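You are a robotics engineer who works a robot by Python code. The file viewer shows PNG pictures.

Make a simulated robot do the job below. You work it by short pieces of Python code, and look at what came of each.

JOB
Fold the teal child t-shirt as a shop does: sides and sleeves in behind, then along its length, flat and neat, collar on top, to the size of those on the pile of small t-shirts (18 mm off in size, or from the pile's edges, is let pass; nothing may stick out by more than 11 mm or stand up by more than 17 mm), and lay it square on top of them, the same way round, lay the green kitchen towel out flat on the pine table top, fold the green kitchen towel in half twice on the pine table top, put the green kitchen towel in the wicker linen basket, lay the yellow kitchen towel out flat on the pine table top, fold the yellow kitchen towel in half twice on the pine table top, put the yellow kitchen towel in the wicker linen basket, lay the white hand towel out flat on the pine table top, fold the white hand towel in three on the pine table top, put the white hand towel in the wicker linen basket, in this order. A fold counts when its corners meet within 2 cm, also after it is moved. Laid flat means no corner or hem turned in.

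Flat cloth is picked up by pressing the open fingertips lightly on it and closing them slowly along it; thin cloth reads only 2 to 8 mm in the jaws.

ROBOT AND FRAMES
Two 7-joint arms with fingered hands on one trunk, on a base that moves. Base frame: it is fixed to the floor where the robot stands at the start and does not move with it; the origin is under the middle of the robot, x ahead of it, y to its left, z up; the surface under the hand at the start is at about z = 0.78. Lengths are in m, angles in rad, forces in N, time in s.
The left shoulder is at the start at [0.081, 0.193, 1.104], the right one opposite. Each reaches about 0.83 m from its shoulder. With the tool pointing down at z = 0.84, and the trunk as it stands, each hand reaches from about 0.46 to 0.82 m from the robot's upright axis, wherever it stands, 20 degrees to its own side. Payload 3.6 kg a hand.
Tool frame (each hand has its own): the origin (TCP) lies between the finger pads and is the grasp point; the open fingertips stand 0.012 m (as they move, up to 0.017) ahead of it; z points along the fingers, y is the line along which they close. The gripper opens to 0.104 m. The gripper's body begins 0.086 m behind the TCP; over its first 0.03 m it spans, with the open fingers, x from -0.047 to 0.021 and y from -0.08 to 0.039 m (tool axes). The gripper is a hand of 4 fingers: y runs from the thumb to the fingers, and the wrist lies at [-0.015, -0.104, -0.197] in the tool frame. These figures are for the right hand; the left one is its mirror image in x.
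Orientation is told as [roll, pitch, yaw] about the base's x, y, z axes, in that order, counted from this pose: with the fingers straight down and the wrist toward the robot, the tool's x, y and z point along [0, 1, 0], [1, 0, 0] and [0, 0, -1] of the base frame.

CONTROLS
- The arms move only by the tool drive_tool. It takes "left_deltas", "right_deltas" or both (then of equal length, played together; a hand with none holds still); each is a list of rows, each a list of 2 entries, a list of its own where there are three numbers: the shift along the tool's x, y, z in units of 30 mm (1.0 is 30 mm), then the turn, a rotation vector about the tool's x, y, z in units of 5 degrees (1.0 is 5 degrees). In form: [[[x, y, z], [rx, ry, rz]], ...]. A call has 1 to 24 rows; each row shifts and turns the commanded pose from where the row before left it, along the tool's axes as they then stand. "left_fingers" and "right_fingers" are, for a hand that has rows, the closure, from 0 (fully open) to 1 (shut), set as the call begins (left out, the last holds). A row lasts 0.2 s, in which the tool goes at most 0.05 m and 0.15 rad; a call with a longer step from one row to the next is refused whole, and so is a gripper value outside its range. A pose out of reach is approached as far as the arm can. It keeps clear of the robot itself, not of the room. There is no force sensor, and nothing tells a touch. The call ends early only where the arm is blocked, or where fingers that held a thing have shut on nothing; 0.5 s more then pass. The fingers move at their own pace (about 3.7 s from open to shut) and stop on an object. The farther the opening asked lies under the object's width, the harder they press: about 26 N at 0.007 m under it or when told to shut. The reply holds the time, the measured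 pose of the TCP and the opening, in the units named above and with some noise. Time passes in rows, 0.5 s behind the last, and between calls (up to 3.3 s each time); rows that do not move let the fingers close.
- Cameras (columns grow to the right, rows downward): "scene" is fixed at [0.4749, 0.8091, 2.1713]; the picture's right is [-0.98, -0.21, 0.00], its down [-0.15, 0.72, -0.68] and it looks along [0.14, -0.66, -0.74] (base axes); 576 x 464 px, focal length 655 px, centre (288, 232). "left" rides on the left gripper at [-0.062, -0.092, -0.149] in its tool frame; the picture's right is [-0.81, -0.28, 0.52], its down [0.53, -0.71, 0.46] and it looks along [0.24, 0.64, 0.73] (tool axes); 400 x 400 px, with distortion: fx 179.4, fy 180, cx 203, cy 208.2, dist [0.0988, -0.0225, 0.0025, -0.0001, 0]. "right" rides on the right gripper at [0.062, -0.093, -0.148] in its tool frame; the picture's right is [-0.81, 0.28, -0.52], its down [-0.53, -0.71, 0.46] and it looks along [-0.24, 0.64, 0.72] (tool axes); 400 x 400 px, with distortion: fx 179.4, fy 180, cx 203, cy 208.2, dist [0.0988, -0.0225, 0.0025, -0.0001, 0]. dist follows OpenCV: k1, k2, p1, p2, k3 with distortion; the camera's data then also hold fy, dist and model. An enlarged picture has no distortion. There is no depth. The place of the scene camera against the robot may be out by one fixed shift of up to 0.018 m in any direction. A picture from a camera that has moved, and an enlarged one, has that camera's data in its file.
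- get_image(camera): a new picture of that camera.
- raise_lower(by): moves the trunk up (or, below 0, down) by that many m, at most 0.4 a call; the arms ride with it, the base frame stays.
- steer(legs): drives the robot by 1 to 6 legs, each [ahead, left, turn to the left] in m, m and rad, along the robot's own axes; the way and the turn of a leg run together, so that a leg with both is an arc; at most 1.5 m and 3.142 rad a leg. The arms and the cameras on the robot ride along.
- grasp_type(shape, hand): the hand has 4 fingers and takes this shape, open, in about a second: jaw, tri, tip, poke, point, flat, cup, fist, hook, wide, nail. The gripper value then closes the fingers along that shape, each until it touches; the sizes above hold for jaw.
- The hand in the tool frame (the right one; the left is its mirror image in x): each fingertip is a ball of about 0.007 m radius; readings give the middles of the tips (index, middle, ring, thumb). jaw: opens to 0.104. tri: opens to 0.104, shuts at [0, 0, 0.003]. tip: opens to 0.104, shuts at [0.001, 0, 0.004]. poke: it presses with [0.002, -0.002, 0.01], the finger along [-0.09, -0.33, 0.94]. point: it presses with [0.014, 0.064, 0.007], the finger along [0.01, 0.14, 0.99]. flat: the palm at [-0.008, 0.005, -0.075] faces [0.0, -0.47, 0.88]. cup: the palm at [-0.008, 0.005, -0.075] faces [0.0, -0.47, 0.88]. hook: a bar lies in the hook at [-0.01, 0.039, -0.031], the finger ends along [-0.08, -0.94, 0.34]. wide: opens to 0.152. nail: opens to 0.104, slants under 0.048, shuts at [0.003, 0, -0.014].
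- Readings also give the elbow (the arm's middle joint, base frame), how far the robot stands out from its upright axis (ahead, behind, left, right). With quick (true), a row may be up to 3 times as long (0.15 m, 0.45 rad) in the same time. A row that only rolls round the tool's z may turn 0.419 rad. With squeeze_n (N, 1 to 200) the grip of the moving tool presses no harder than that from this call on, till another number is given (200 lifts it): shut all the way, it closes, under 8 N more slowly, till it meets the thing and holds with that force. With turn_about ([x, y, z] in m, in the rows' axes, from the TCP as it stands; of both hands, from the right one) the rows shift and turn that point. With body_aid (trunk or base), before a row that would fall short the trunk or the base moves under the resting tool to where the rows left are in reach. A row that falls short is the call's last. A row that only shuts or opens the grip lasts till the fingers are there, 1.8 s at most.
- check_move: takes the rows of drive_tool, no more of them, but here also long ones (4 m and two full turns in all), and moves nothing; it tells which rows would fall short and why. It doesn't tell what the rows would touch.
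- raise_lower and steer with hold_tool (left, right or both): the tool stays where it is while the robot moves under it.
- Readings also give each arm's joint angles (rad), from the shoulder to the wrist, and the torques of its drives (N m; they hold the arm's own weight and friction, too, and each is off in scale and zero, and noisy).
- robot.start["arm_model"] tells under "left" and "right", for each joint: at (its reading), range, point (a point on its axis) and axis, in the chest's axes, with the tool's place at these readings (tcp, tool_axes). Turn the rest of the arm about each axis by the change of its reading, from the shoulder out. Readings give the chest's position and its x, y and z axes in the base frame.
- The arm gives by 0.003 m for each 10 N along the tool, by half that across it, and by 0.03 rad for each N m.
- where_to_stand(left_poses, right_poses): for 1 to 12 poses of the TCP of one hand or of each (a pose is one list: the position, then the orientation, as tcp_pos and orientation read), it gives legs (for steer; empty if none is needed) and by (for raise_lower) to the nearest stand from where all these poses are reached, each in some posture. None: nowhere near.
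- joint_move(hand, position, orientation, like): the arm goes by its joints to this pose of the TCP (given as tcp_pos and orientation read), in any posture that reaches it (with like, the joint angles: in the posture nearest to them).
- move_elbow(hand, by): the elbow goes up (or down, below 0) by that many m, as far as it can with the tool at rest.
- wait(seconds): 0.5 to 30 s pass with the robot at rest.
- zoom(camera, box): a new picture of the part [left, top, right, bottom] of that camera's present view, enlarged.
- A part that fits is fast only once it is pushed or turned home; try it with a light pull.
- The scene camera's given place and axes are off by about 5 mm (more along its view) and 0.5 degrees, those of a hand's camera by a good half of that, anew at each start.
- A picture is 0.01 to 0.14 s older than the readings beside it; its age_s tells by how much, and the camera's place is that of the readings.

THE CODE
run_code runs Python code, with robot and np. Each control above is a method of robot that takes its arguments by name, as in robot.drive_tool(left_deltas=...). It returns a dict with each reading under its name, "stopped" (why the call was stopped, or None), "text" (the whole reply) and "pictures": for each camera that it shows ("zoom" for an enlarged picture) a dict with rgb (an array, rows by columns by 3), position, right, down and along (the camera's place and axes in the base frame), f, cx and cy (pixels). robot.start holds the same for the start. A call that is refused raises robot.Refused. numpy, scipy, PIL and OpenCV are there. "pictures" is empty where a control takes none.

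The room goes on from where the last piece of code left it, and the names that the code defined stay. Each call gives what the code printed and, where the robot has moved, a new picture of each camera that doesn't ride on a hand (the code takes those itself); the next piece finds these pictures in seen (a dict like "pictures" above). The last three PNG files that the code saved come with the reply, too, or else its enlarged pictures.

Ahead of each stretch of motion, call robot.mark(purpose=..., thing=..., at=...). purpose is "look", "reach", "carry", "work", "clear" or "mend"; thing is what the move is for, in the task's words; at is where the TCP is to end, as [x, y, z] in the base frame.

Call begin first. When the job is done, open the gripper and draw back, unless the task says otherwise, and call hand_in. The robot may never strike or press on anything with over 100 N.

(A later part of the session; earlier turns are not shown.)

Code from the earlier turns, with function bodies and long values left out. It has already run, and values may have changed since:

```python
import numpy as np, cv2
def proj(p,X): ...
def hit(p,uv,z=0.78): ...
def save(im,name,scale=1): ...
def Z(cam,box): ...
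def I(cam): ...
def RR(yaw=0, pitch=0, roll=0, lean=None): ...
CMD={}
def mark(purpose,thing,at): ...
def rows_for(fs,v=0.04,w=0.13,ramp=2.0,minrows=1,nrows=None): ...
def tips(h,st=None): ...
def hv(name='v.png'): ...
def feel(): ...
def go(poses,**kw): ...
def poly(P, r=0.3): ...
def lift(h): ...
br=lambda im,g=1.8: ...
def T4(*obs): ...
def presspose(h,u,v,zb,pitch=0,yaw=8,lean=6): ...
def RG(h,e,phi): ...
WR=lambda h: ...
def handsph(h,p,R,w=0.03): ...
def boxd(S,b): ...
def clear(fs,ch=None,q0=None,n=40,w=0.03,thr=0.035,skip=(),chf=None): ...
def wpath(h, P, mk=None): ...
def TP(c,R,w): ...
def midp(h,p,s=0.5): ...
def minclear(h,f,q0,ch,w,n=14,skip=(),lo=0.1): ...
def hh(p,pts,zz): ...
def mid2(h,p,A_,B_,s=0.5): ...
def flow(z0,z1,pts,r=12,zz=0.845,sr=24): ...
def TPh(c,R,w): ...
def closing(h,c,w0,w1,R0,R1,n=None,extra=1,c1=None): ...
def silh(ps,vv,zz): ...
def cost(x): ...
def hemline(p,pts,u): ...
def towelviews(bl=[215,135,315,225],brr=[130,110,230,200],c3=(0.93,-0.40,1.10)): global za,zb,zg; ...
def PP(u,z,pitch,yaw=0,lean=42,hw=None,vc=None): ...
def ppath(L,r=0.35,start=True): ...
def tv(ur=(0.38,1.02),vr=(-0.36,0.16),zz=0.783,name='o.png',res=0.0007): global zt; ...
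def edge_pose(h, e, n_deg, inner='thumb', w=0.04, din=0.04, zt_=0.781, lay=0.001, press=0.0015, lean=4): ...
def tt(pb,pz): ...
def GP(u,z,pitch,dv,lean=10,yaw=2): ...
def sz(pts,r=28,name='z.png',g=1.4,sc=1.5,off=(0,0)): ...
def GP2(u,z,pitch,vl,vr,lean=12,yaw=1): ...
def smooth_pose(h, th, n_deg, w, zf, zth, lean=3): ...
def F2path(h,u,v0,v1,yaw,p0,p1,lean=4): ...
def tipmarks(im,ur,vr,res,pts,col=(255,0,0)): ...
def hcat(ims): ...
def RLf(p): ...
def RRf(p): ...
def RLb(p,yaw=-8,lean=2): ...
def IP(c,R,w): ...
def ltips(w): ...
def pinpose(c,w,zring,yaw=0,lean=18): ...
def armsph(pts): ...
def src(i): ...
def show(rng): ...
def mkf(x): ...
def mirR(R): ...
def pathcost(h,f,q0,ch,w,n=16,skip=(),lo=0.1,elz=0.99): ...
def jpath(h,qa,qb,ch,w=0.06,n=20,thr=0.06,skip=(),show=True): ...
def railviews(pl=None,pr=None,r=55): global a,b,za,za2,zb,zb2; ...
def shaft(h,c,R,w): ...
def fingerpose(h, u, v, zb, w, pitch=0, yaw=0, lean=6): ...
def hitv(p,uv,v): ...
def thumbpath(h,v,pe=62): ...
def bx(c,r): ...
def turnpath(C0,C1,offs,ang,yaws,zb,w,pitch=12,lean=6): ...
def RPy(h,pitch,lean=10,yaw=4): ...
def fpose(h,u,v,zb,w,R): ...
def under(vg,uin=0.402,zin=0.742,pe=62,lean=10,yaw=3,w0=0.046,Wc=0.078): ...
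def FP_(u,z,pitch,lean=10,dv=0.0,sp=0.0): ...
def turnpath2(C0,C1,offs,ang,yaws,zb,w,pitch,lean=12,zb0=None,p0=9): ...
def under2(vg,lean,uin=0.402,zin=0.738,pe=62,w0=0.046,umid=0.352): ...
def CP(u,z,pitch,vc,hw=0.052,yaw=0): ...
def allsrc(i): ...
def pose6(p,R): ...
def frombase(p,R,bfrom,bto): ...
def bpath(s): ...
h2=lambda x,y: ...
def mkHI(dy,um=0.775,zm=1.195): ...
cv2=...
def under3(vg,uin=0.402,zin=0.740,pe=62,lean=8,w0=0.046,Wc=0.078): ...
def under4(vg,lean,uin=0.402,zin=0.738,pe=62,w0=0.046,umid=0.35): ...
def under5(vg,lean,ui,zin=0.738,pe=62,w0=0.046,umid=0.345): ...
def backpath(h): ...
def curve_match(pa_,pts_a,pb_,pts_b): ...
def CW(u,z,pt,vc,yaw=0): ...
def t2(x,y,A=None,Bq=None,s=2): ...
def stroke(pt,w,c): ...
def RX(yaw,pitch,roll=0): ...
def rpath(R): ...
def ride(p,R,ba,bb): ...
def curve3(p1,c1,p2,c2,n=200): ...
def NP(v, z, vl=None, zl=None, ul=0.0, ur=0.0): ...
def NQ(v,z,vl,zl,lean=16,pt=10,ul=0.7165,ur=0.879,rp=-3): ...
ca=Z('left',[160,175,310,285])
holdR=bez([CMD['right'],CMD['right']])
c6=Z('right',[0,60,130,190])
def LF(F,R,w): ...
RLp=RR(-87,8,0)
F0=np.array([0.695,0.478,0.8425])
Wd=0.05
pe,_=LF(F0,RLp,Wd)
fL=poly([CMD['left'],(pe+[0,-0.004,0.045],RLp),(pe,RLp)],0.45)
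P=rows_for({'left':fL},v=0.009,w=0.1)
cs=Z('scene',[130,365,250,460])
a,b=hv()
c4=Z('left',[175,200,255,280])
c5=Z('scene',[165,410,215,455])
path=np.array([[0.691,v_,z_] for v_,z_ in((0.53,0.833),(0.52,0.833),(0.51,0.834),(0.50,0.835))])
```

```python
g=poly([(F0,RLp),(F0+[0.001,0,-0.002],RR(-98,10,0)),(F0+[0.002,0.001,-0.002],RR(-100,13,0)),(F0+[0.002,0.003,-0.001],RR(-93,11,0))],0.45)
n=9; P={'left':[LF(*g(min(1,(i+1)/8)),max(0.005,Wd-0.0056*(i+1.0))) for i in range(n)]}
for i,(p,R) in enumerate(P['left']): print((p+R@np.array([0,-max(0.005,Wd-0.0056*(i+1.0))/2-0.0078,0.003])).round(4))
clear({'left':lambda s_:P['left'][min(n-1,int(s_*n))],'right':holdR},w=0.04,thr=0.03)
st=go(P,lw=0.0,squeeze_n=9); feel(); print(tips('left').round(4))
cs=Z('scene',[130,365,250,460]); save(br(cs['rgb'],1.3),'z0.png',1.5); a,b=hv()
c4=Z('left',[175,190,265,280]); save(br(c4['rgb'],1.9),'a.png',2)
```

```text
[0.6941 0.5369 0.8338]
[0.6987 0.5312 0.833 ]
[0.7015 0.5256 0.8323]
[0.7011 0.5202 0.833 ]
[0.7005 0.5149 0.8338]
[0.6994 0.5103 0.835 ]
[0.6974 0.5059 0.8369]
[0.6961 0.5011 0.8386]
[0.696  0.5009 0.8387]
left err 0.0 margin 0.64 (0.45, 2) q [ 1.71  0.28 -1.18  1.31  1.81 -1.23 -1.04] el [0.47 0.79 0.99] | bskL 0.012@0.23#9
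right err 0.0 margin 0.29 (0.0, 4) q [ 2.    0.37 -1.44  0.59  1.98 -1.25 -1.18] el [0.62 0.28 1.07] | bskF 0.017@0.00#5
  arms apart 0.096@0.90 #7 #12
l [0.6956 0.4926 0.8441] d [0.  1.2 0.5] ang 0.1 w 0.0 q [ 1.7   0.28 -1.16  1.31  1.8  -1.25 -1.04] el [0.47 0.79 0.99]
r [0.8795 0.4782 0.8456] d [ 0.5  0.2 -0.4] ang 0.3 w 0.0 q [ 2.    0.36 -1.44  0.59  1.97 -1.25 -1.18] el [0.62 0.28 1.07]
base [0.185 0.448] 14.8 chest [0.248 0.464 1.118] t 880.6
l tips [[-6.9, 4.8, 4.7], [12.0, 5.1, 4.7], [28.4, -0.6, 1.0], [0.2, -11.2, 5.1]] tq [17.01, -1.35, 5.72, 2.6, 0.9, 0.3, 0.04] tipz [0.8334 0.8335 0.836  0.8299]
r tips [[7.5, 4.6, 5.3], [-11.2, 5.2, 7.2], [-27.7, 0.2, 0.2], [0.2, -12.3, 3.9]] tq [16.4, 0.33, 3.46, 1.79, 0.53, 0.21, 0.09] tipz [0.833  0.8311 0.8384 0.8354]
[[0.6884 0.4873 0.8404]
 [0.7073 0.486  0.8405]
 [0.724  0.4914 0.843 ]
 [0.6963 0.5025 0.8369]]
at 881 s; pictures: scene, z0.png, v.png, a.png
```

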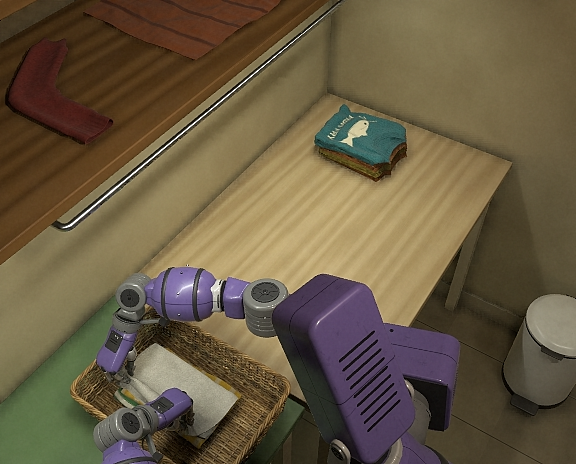

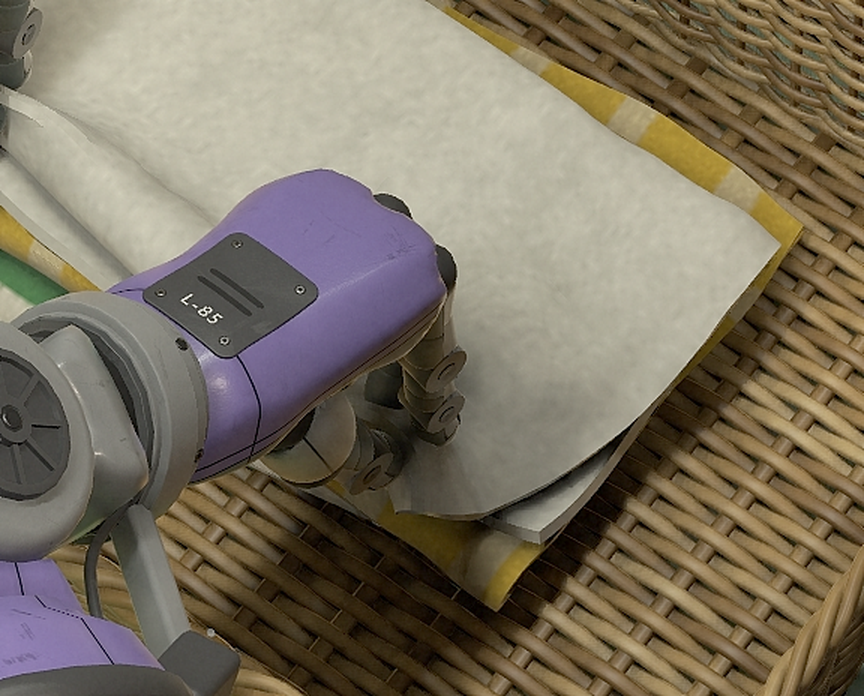

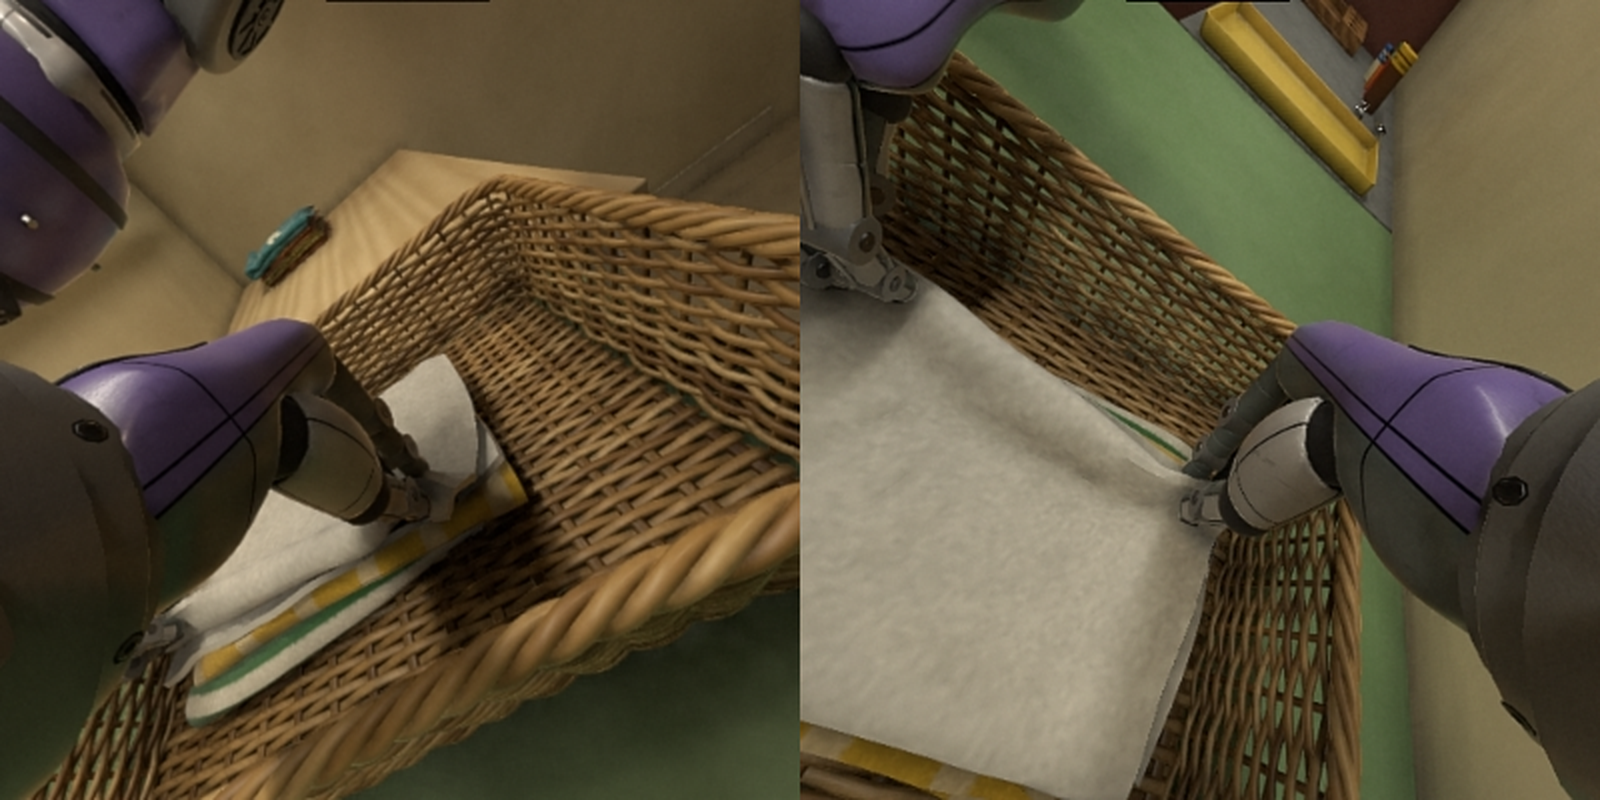

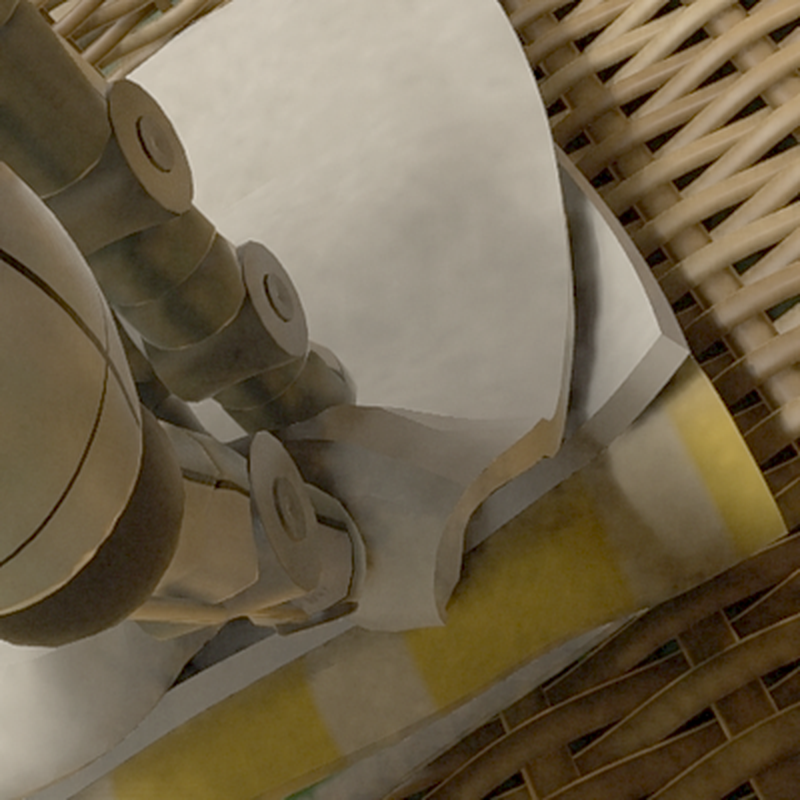

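```python
def NR(v,z,vl,zl,ul=0.672,ur=0.879,rp=-3,lp=3,ly=-90,lr=0):
    return {'right':(np.array([ur,v,z]),RR(89,rp,0)),'left':(np.array([ul,vl,zl]),RR(ly,lp,lr))}
f=ppath([NR(0.466,0.862,0.474,0.868,0.684,lp=8),NR(0.435,0.892,0.435,0.903,0.673,lp=4,rp=-5),NR(0.405,0.908,0.40,0.925,0.672,lp=2,rp=-6)],0.45)
clear(f,w=0.01,thr=0.03)
f3=ppath([NR(0.405,0.908,0.40,0.925,0.672,lp=2,rp=-6),NR(0.37,0.92,0.35,0.94,0.672,lp=2,rp=-8)],0.45)
clear(f3,w=0.01,thr=0.03)
mark('mend','white hand towel',(0.775,0.40,0.92))
st=go(rows_for(f,v=0.01,w=0.08)); feel()
cs=Z('scene',[90,300,270,460]); save(br(cs['rgb'],1.2),'z0.png',1.6); a,b=hv()
c4=Z('left',[140,190,300,350]); save(br(c4['rgb'],1.6),'a.png',2.5)
```

```text
left err 0.0 margin 0.49 (1.0, 2) q [ 1.92  0.09 -1.24  1.42  1.67 -1.26 -0.58] el [0.51 0.73 1.05] | bskL 0.022@0.00#9
right err 0.0 margin 0.29 (0.0, 4) q [ 2.11  0.54 -1.45  0.74  1.97 -1.38 -1.14] el [0.62 0.22 1.1 ] | bskF 0.018@0.00#5
  arms apart 0.066@1.00 #7 #15
left err 0.0 margin 0.35 (1.0, 2) q [ 1.97 -0.05 -1.25  1.31  1.66 -1.24 -0.53] el [0.52 0.69 1.06] | bskL 0.022@0.00#9
right err 0.0 margin 0.29 (0.0, 4) q [ 2.14  0.59 -1.46  0.75  1.95 -1.44 -1.16] el [0.62 0.21 1.11] | bskF 0.018@0.05#5
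  arms apart 0.042@1.00 #7 #15
l [0.6743 0.4009 0.9253] d [2.3 0.9 0.3] ang 0.3 w 0.0 q [ 1.93  0.08 -1.25  1.41  1.67 -1.26 -0.58] el [0.51 0.73 1.05]
r [0.877  0.4055 0.9083] d [-2.   0.5  0.3] ang 0.3 w 0.0 q [ 2.09  0.55 -1.41  0.75  1.94 -1.4  -1.13] el [0.62 0.22 1.1 ]
base [0.185 0.448] 14.8 chest [0.248 0.464 1.117] t 884.1
l tips [[-7.0, 4.6, 5.2], [10.1, 5.4, 4.8], [28.2, 0.9, 0.5], [0.2, -11.2, 5.1]] tq [15.84, -3.17, 5.58, 3.57, 1.87, -0.36, 0.44] tipz [0.9132 0.9137 0.9179 0.9129]
r tips [[7.5, 4.6, 5.3], [-11.3, 4.4, 6.9], [-27.7, 0.2, 0.2], [0.8, -11.7, 4.4]] tq [16.78, 1.28, 4.07, 0.44, -0.24, 1.63, -0.14] tipz [0.8956 0.894  0.901  0.8981]
at 884 s; pictures: scene, z0.png, v.png, a.png
```

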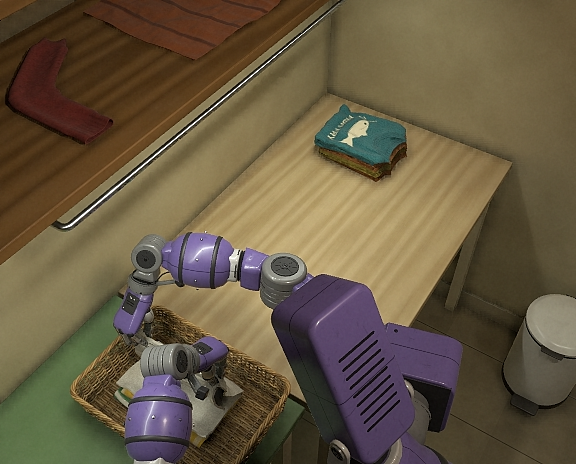

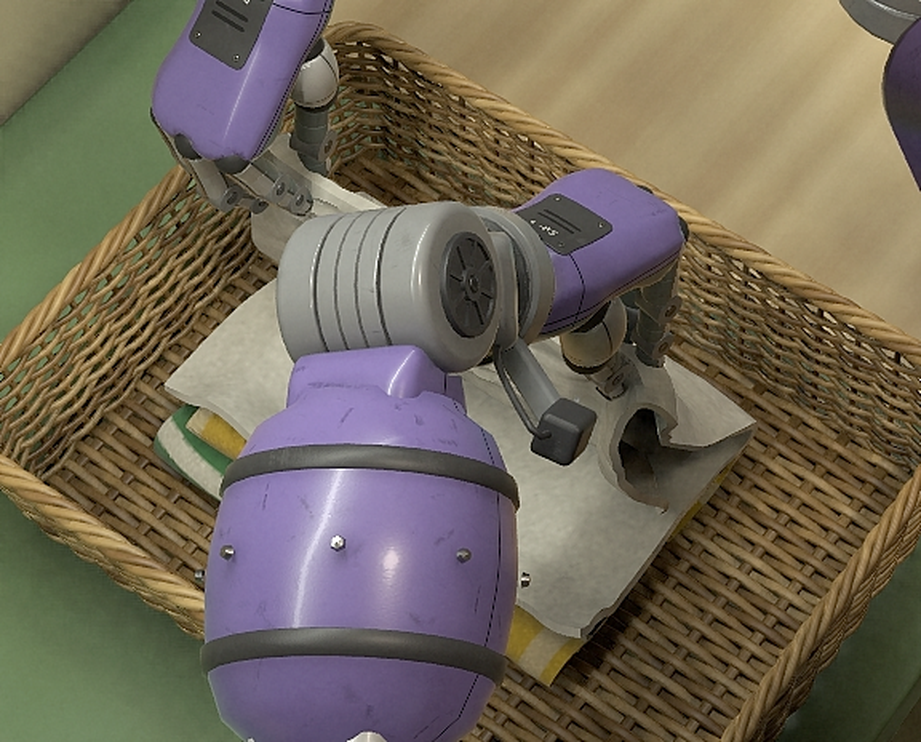

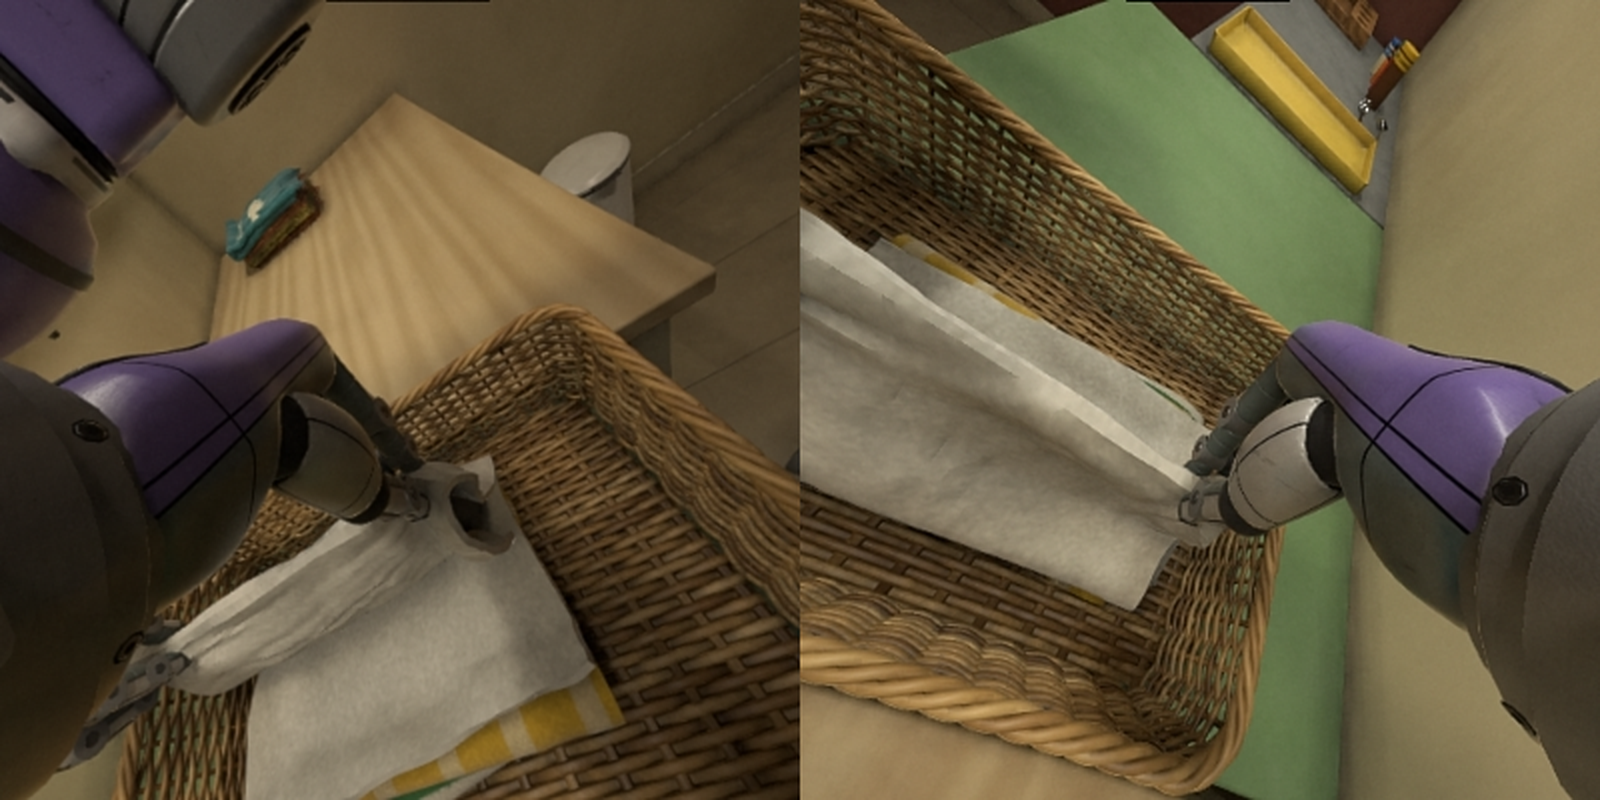

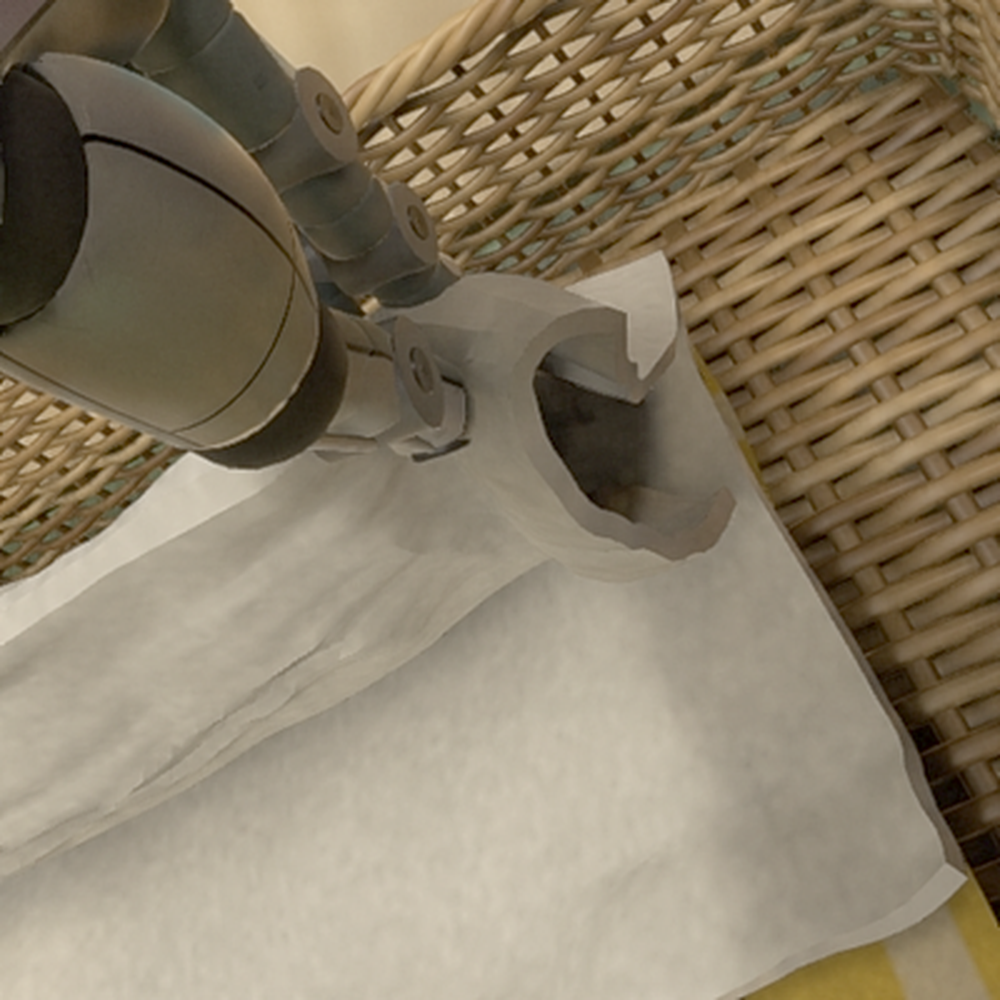

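```python
c5=Z('scene',[200,375,250,420]); save(br(c5['rgb'],1.4),'z0.png',1.6)
print('corner',T4((c4,(727/2.5,488/2.5)),(cs,(668/1.6,507/1.6))))
print('crook',T4((c4,(663/2.5,253/2.5)),(cs,(755/1.6,425/1.6))))
print('top edge kink',T4((c4,(640/2.5,402/2.5)),(cs,(668/1.6,447/1.6))))
print('nose',T4((c4,(560/2.5,335/2.5)),(cs,(643/1.6,405/1.6))))
print('flap',T4((c4,(966/2.5,878/2.5)),(cs,(581/1.6,638/1.6))))
```

```text
corner (array([0.6551, 0.4119, 0.8227]), [[1.7, 3.7], [1.6, -2.2]])
crook (array([0.641 , 0.361 , 0.8367]), [[1.0, 0.5], [-0.0, -0.8]])
top edge kink (array([0.6514, 0.4119, 0.8826]), [[1.1, 1.0], [0.2, -0.8]])
nose (array([0.642 , 0.4337, 0.9583]), [[-5.6, -1.9], [0.5, 2.4]])
flap (array([0.6505, 0.4866, 0.8158]), [[-1.1, 3.0], [1.8, -0.1]])
at 884 s; pictures: z0.png
```

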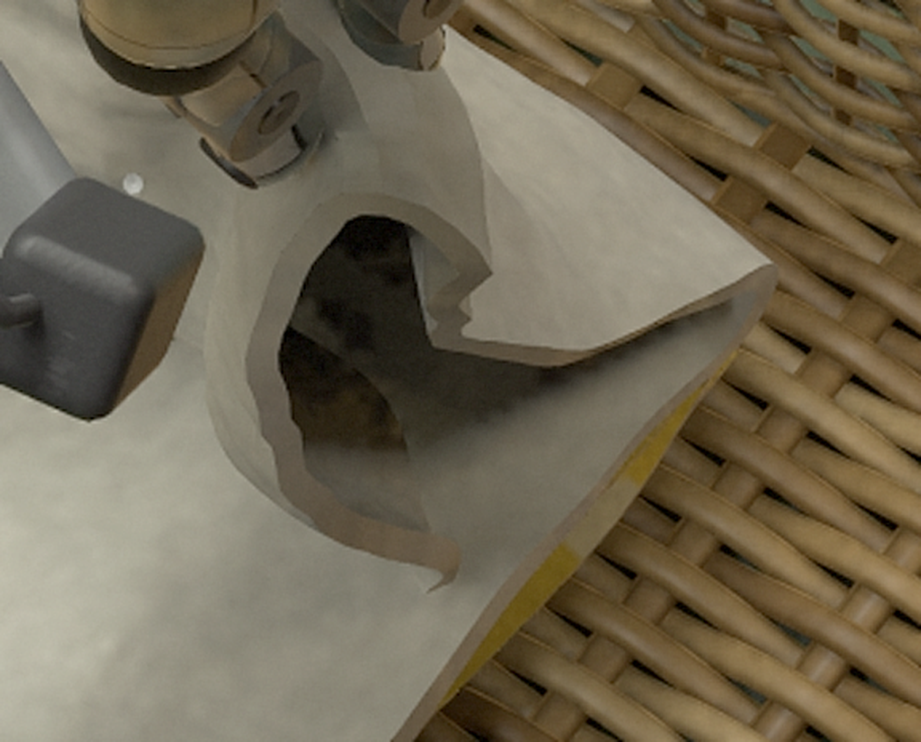

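```python
f=ppath([NR(0.39,0.922,0.39,0.953,0.679,lp=7,rp=-7),NR(0.357,0.925,0.347,0.953,0.679,lp=12,rp=-8)],0.45)
clear(f,w=0.01,thr=0.03)
st=go(rows_for(f,v=0.009,w=0.08)); feel()
cs=Z('scene',[120,295,280,440]); save(br(cs['rgb'],1.2),'z0.png',1.6); a,b=I('left'),I('right')
c4=Z('left',[140,190,300,350]); save(br(c4['rgb'],1.5),'a.png',2.5)
```

```text
left err 0.0 margin 0.4 (1.0, 2) q [ 1.9  -0.   -1.18  1.34  1.71 -1.16 -0.61] el [0.52 0.71 1.04] | 
right err 0.0 margin 0.44 (0.02, 4) q [ 2.13  0.61 -1.42  0.75  1.93 -1.47 -1.17] el [0.62 0.2  1.11] | bskF 0.028@0.00#2
  arms apart 0.046@1.00 #7 #15
l [0.6799 0.348  0.9535] d [0.9 1.  0.5] ang 0.1 w 0.0 q [ 1.9   0.   -1.18  1.34  1.71 -1.16 -0.61] el [0.52 0.71 1.05]
r [0.8785 0.3573 0.9256] d [-0.5  0.3  0.6] ang 0.2 w 0.0 q [ 2.15  0.62 -1.48  0.74  1.97 -1.46 -1.18] el [0.62 0.2  1.11]
base [0.185 0.448] 14.8 chest [0.248 0.464 1.117] t 886.5
l tips [[-7.1, 5.0, 5.3], [10.1, 5.4, 4.8], [28.2, 0.9, 0.5], [-0.6, -10.8, 4.8]] tq [15.67, -2.17, 5.81, 3.5, 1.28, 0.38, 0.29] tipz [0.9424 0.9429 0.9462 0.9396]
r tips [[7.5, 4.6, 5.3], [-11.3, 4.4, 6.9], [-27.7, 0.2, 0.2], [0.8, -11.7, 4.4]] tq [15.33, 0.09, 3.92, 0.68, 0.16, 0.82, -0.05] tipz [0.9127 0.9111 0.9183 0.9159]
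at 887 s; pictures: scene, z0.png, a.png
```

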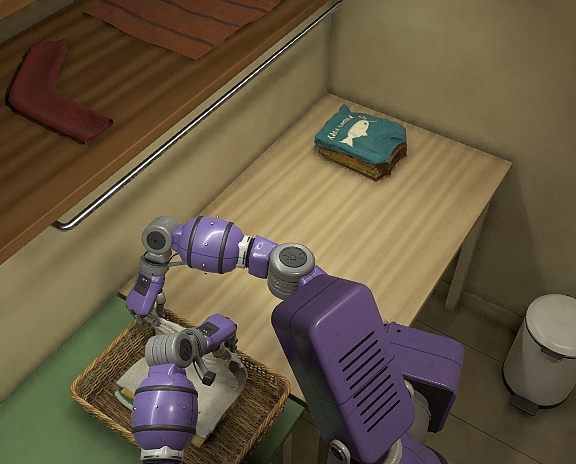

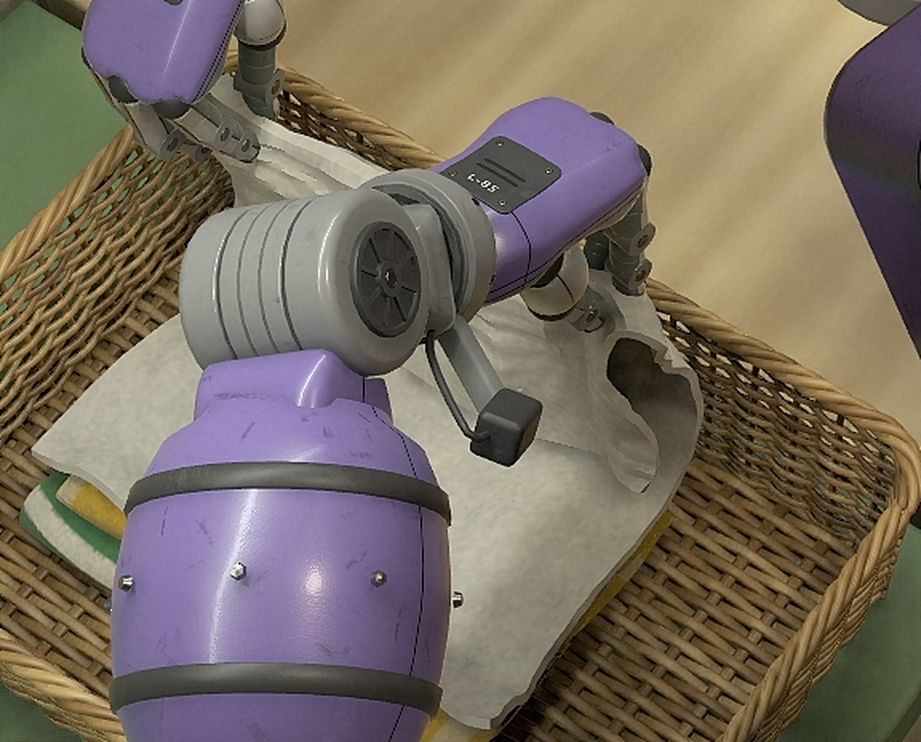

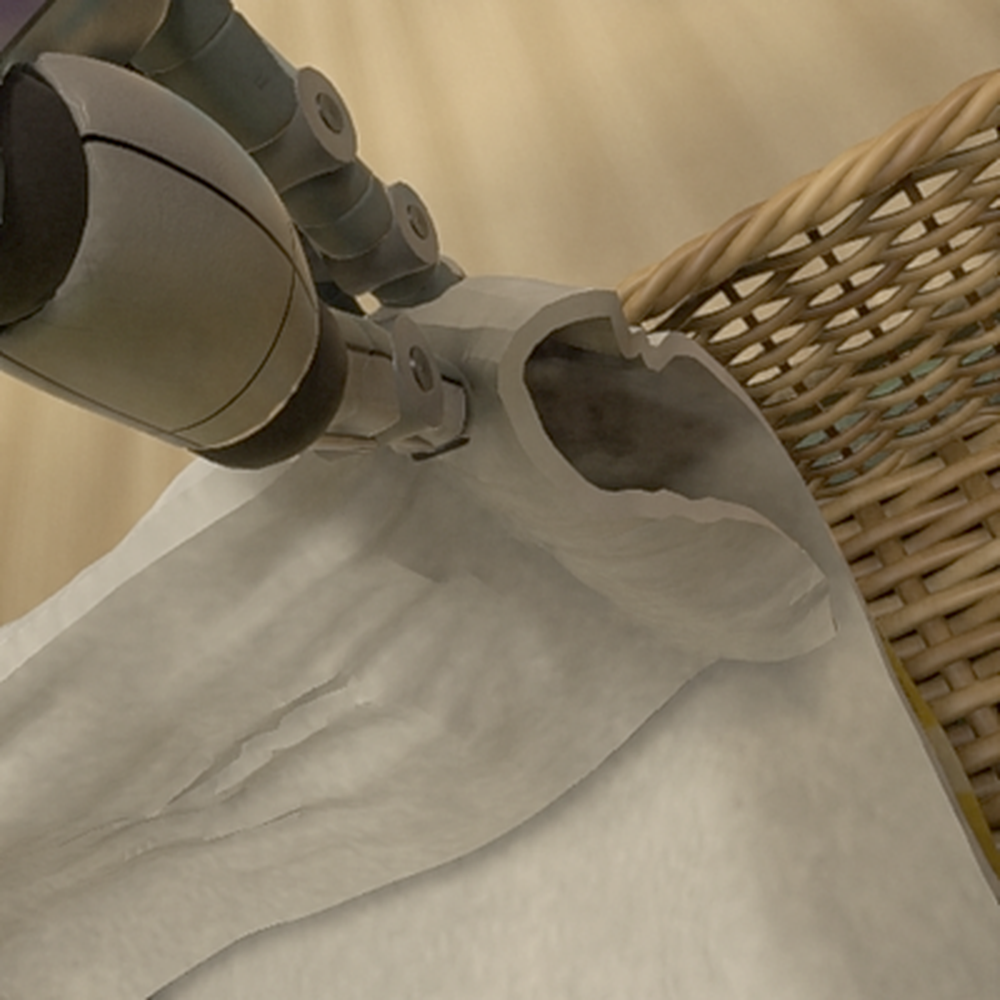

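```python
c5=Z('scene',[205,350,260,400]); save(br(c5['rgb'],1.3),'z0.png',1.6)
print('corner',T4((c4,(835/2.5,635/2.5)),(cs,(643/1.6,492/1.6))))
print('hem',hit(c4,np.array([(780,660),(715,660),(600,765),(460,857),(250,935)])/2.5,0.828).round(3).tolist())
print('outer edge',curve3(c4,np.array([(700,348),(780,450),(850,575),(890,670),(940,780)])/2.5,cs,np.array([(680,365),(700,385),(703,410),(690,470),(665,510),(620,570),(570,630)])/1.6,n=100))
print('flap',hit(cs,(490/1.6,727/1.6),0.817).round(3),'far flap',hit(cs,(32/1.6,452/1.6),0.822).round(3))
```

```text
corner (array([0.6548, 0.371 , 0.8404]), [[0.7, 1.3], [0.5, -0.8]])
hem [[0.67, 0.365, 0.828], [0.683, 0.359, 0.828], [0.715, 0.369, 0.828], [0.754, 0.374, 0.828], [0.814, 0.37, 0.828]]
outer edge [[0.6438 0.3437 0.906  0.6   ]
 [0.6453 0.341  0.8594 0.2   ]
 [0.6488 0.3534 0.824  0.7   ]
 [0.6522 0.3692 0.8106 1.6   ]
 [0.6539 0.3889 0.8053 2.1   ]]
flap [[0.652 0.487 0.817]] far flap [[0.903 0.498 0.822]]
at 887 s; pictures: z0.png
```

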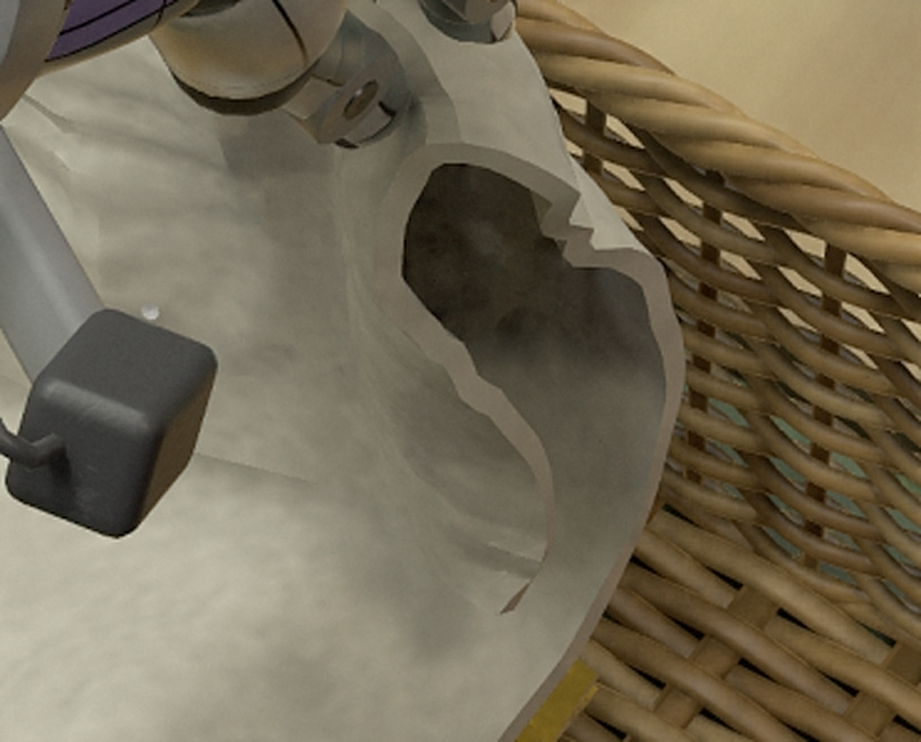

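```python
f=ppath([NR(0.35,0.925,0.338,0.940,0.678,lp=12,rp=-8),NR(0.351,0.921,0.340,0.923,0.6775,lp=12,rp=-8),NR(0.378,0.918,0.375,0.922,0.6775,lp=10,rp=-7),NR(0.423,0.901,0.419,0.906,0.6775,lp=8,rp=-6)],0.4)
clear(f,w=0.01,thr=0.03)
mark('mend','white hand towel',(0.78,0.473,0.845))
st=go(rows_for(f,v=0.008,w=0.08)); feel()
cs=Z('scene',[90,300,270,460]); save(br(cs['rgb'],1.2),'z0.png',1.6); a,b=I('left'),I('right')
c5=Z('scene',[195,375,255,430]); save(br(c5['rgb'],1.5),'z1.png',1.6)
c4=Z('left',[160,180,300,320]); save(br(c4['rgb'],1.6),'a.png',2.5)
```

```text
left err 0.0 margin 0.38 (0.22, 2) q [ 1.84  0.17 -1.21  1.44  1.71 -1.2  -0.68] el [0.5  0.76 1.02] | 
right err 0.0 margin 0.42 (1.0, 4) q [ 2.1   0.5  -1.47  0.72  1.97 -1.36 -1.12] el [0.62 0.23 1.1 ] | bskF 0.024@1.00#2
  arms apart 0.048@0.00 #7 #15
l [0.6778 0.4194 0.9069] d [0.3 0.4 0.9] ang 0.3 w 0.0 q [ 1.83  0.17 -1.21  1.44  1.71 -1.19 -0.69] el [0.5  0.76 1.02]
r [0.8789 0.4228 0.9012] d [-0.1 -0.2  0.2] ang 0.1 w 0.0 q [ 2.09  0.5  -1.44  0.72  1.94 -1.37 -1.12] el [0.62 0.23 1.1 ]
base [0.185 0.448] 14.8 chest [0.248 0.464 1.118] t 890.4
l tips [[-7.1, 5.0, 5.3], [10.1, 5.4, 4.8], [28.2, 0.9, 0.5], [-0.6, -10.8, 4.8]] tq [15.41, -2.12, 5.73, 3.46, 1.45, -0.09, 0.24] tipz [0.8954 0.8959 0.8995 0.8936]
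r tips [[7.5, 4.6, 5.3], [-11.3, 4.4, 6.9], [-27.7, 0.2, 0.2], [0.8, -11.7, 4.4]] tq [16.28, 0.92, 4.01, 1.12, 0.04, 1.15, -0.03] tipz [0.8885 0.8869 0.8939 0.8911]
at 891 s; pictures: scene, z0.png, z1.png, a.png
```

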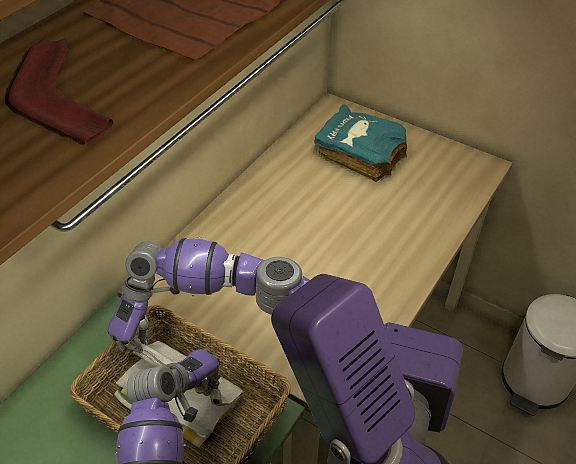

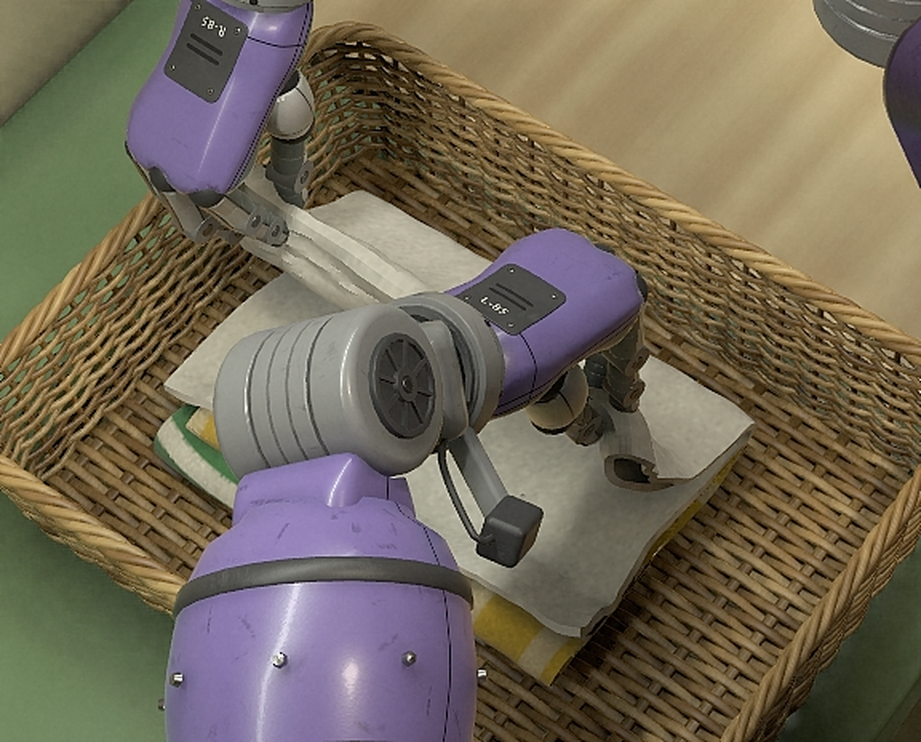

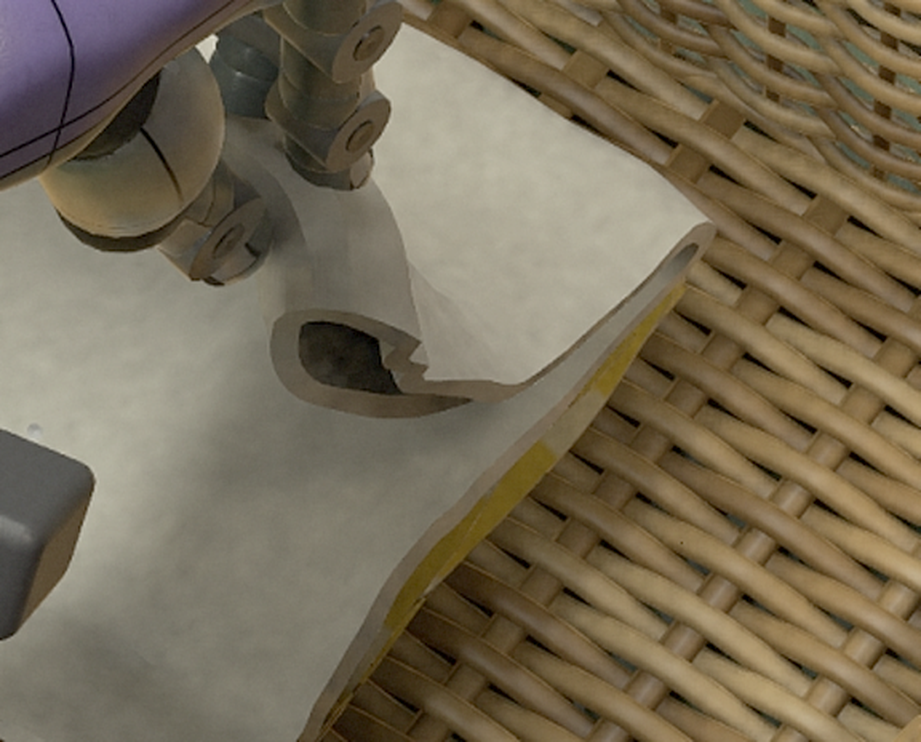

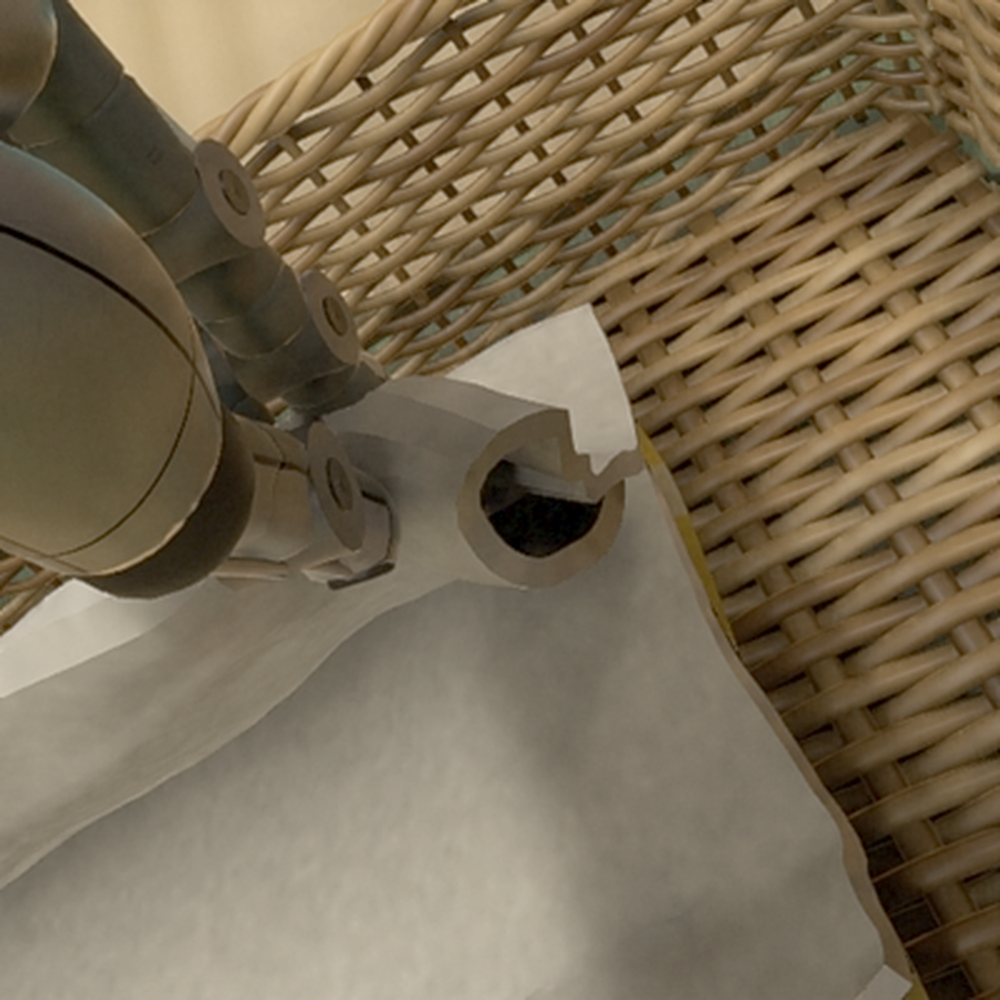

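```python
print('kink',T4((c4,(568/2.5,409/2.5)),(c5,(420/1.6,337/1.6))))
print('crook',T4((c4,(590/2.5,305/2.5)),(c5,(714/1.6,225/1.6))))
print('edge bend',T4((c4,(640/2.5,460/2.5)),(c5,(515/1.6,392/1.6))))
print('loop',curve3(c4,np.array([(500,437),(460,500),(490,570),(540,587),(600,560),(622,500)])/2.5,c5,np.array([(380,322),(320,310),(280,320),(270,350),(290,390),(340,412),(400,418),(470,402)])/1.6,n=100))
```

```text
kink (array([0.6442, 0.4289, 0.8976]), [[-2.0, -0.3], [1.0, 2.5]])
crook (array([0.6444, 0.356 , 0.8246]), [[0.3, 0.0], [-0.2, -0.5]])
edge bend (array([0.6465, 0.407 , 0.8442]), [[-0.1, -0.0], [0.1, 0.2]])
loop [[0.6513 0.4348 0.9069 0.    ]
 [0.6603 0.4377 0.9036 0.    ]
 [0.6794 0.4107 0.8426 0.5   ]
 [0.6614 0.4399 0.8795 0.2   ]
 [0.658  0.4252 0.8529 0.2   ]
 [0.6454 0.4349 0.8807 0.    ]]
at 891 s; pictures: none, as the robot has not moved
```

```python
f=ppath([NR(0.456,0.872,0.450,0.874,0.672,0.873,lp=4,rp=-4),NR(0.477,0.845,0.467,0.838,0.673,0.874,lp=-2,rp=-3)],0.45)
clear(f,w=0.01,thr=0.03)
st=go(rows_for(f,v=0.008,w=0.08)); feel()
cs=Z('scene',[90,310,270,460]); save(br(cs['rgb'],1.2),'z0.png',1.6); a,b=hv()
c5=Z('scene',[180,385,250,450]); c4=Z('left',[170,160,290,280]); save(br(np.hstack([cv2.resize(c5['rgb'],(int(c5['rgb'].shape[1]*400/c5['rgb'].shape[0]),400)),c4['rgb']]),1.6),'a.png',2)
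```

```text
left err 0.0 margin 0.57 (0.0, 2) q [ 1.8   0.23 -1.32  1.46  1.61 -1.22 -0.71] el [0.49 0.77 1.01] | 
right err 0.0 margin 0.37 (1.0, 4) q [ 1.99  0.4  -1.42  0.67  1.95 -1.24 -1.14] el [0.62 0.26 1.07] | bskF 0.023@1.00#5
  arms apart 0.082@0.00 #7 #15
l [0.6739 0.4671 0.8394] d [0.9 0.1 1.4] ang 0.3 w 0.0 q [ 1.8   0.23 -1.32  1.46  1.62 -1.22 -0.72] el [0.49 0.77 1.01]
r [0.8738 0.4776 0.8453] d [-0.2  0.6  0.3] ang 0.2 w 0.0 q [ 1.98  0.4  -1.4   0.66  1.92 -1.25 -1.14] el [0.62 0.27 1.07]
base [0.185 0.448] 14.8 chest [0.248 0.464 1.118] t 893.9
l tips [[-6.0, 4.0, 3.9], [10.1, 5.4, 4.8], [27.9, 0.4, 1.3], [0.2, -12.7, 5.4]] tq [15.34, -1.03, 5.56, 2.87, 1.09, 0.05, 0.18] tipz [0.8284 0.8275 0.8311 0.8274]
r tips [[6.8, 4.0, 5.4], [-11.8, 5.2, 7.5], [-27.7, 0.2, 0.2], [0.8, -11.7, 4.4]] tq [16.61, 0.5, 3.9, 1.37, 0.27, 0.89, 0.02] tipz [0.8327 0.8305 0.838  0.8345]
at 894 s; pictures: scene, z0.png, v.png, a.png
```

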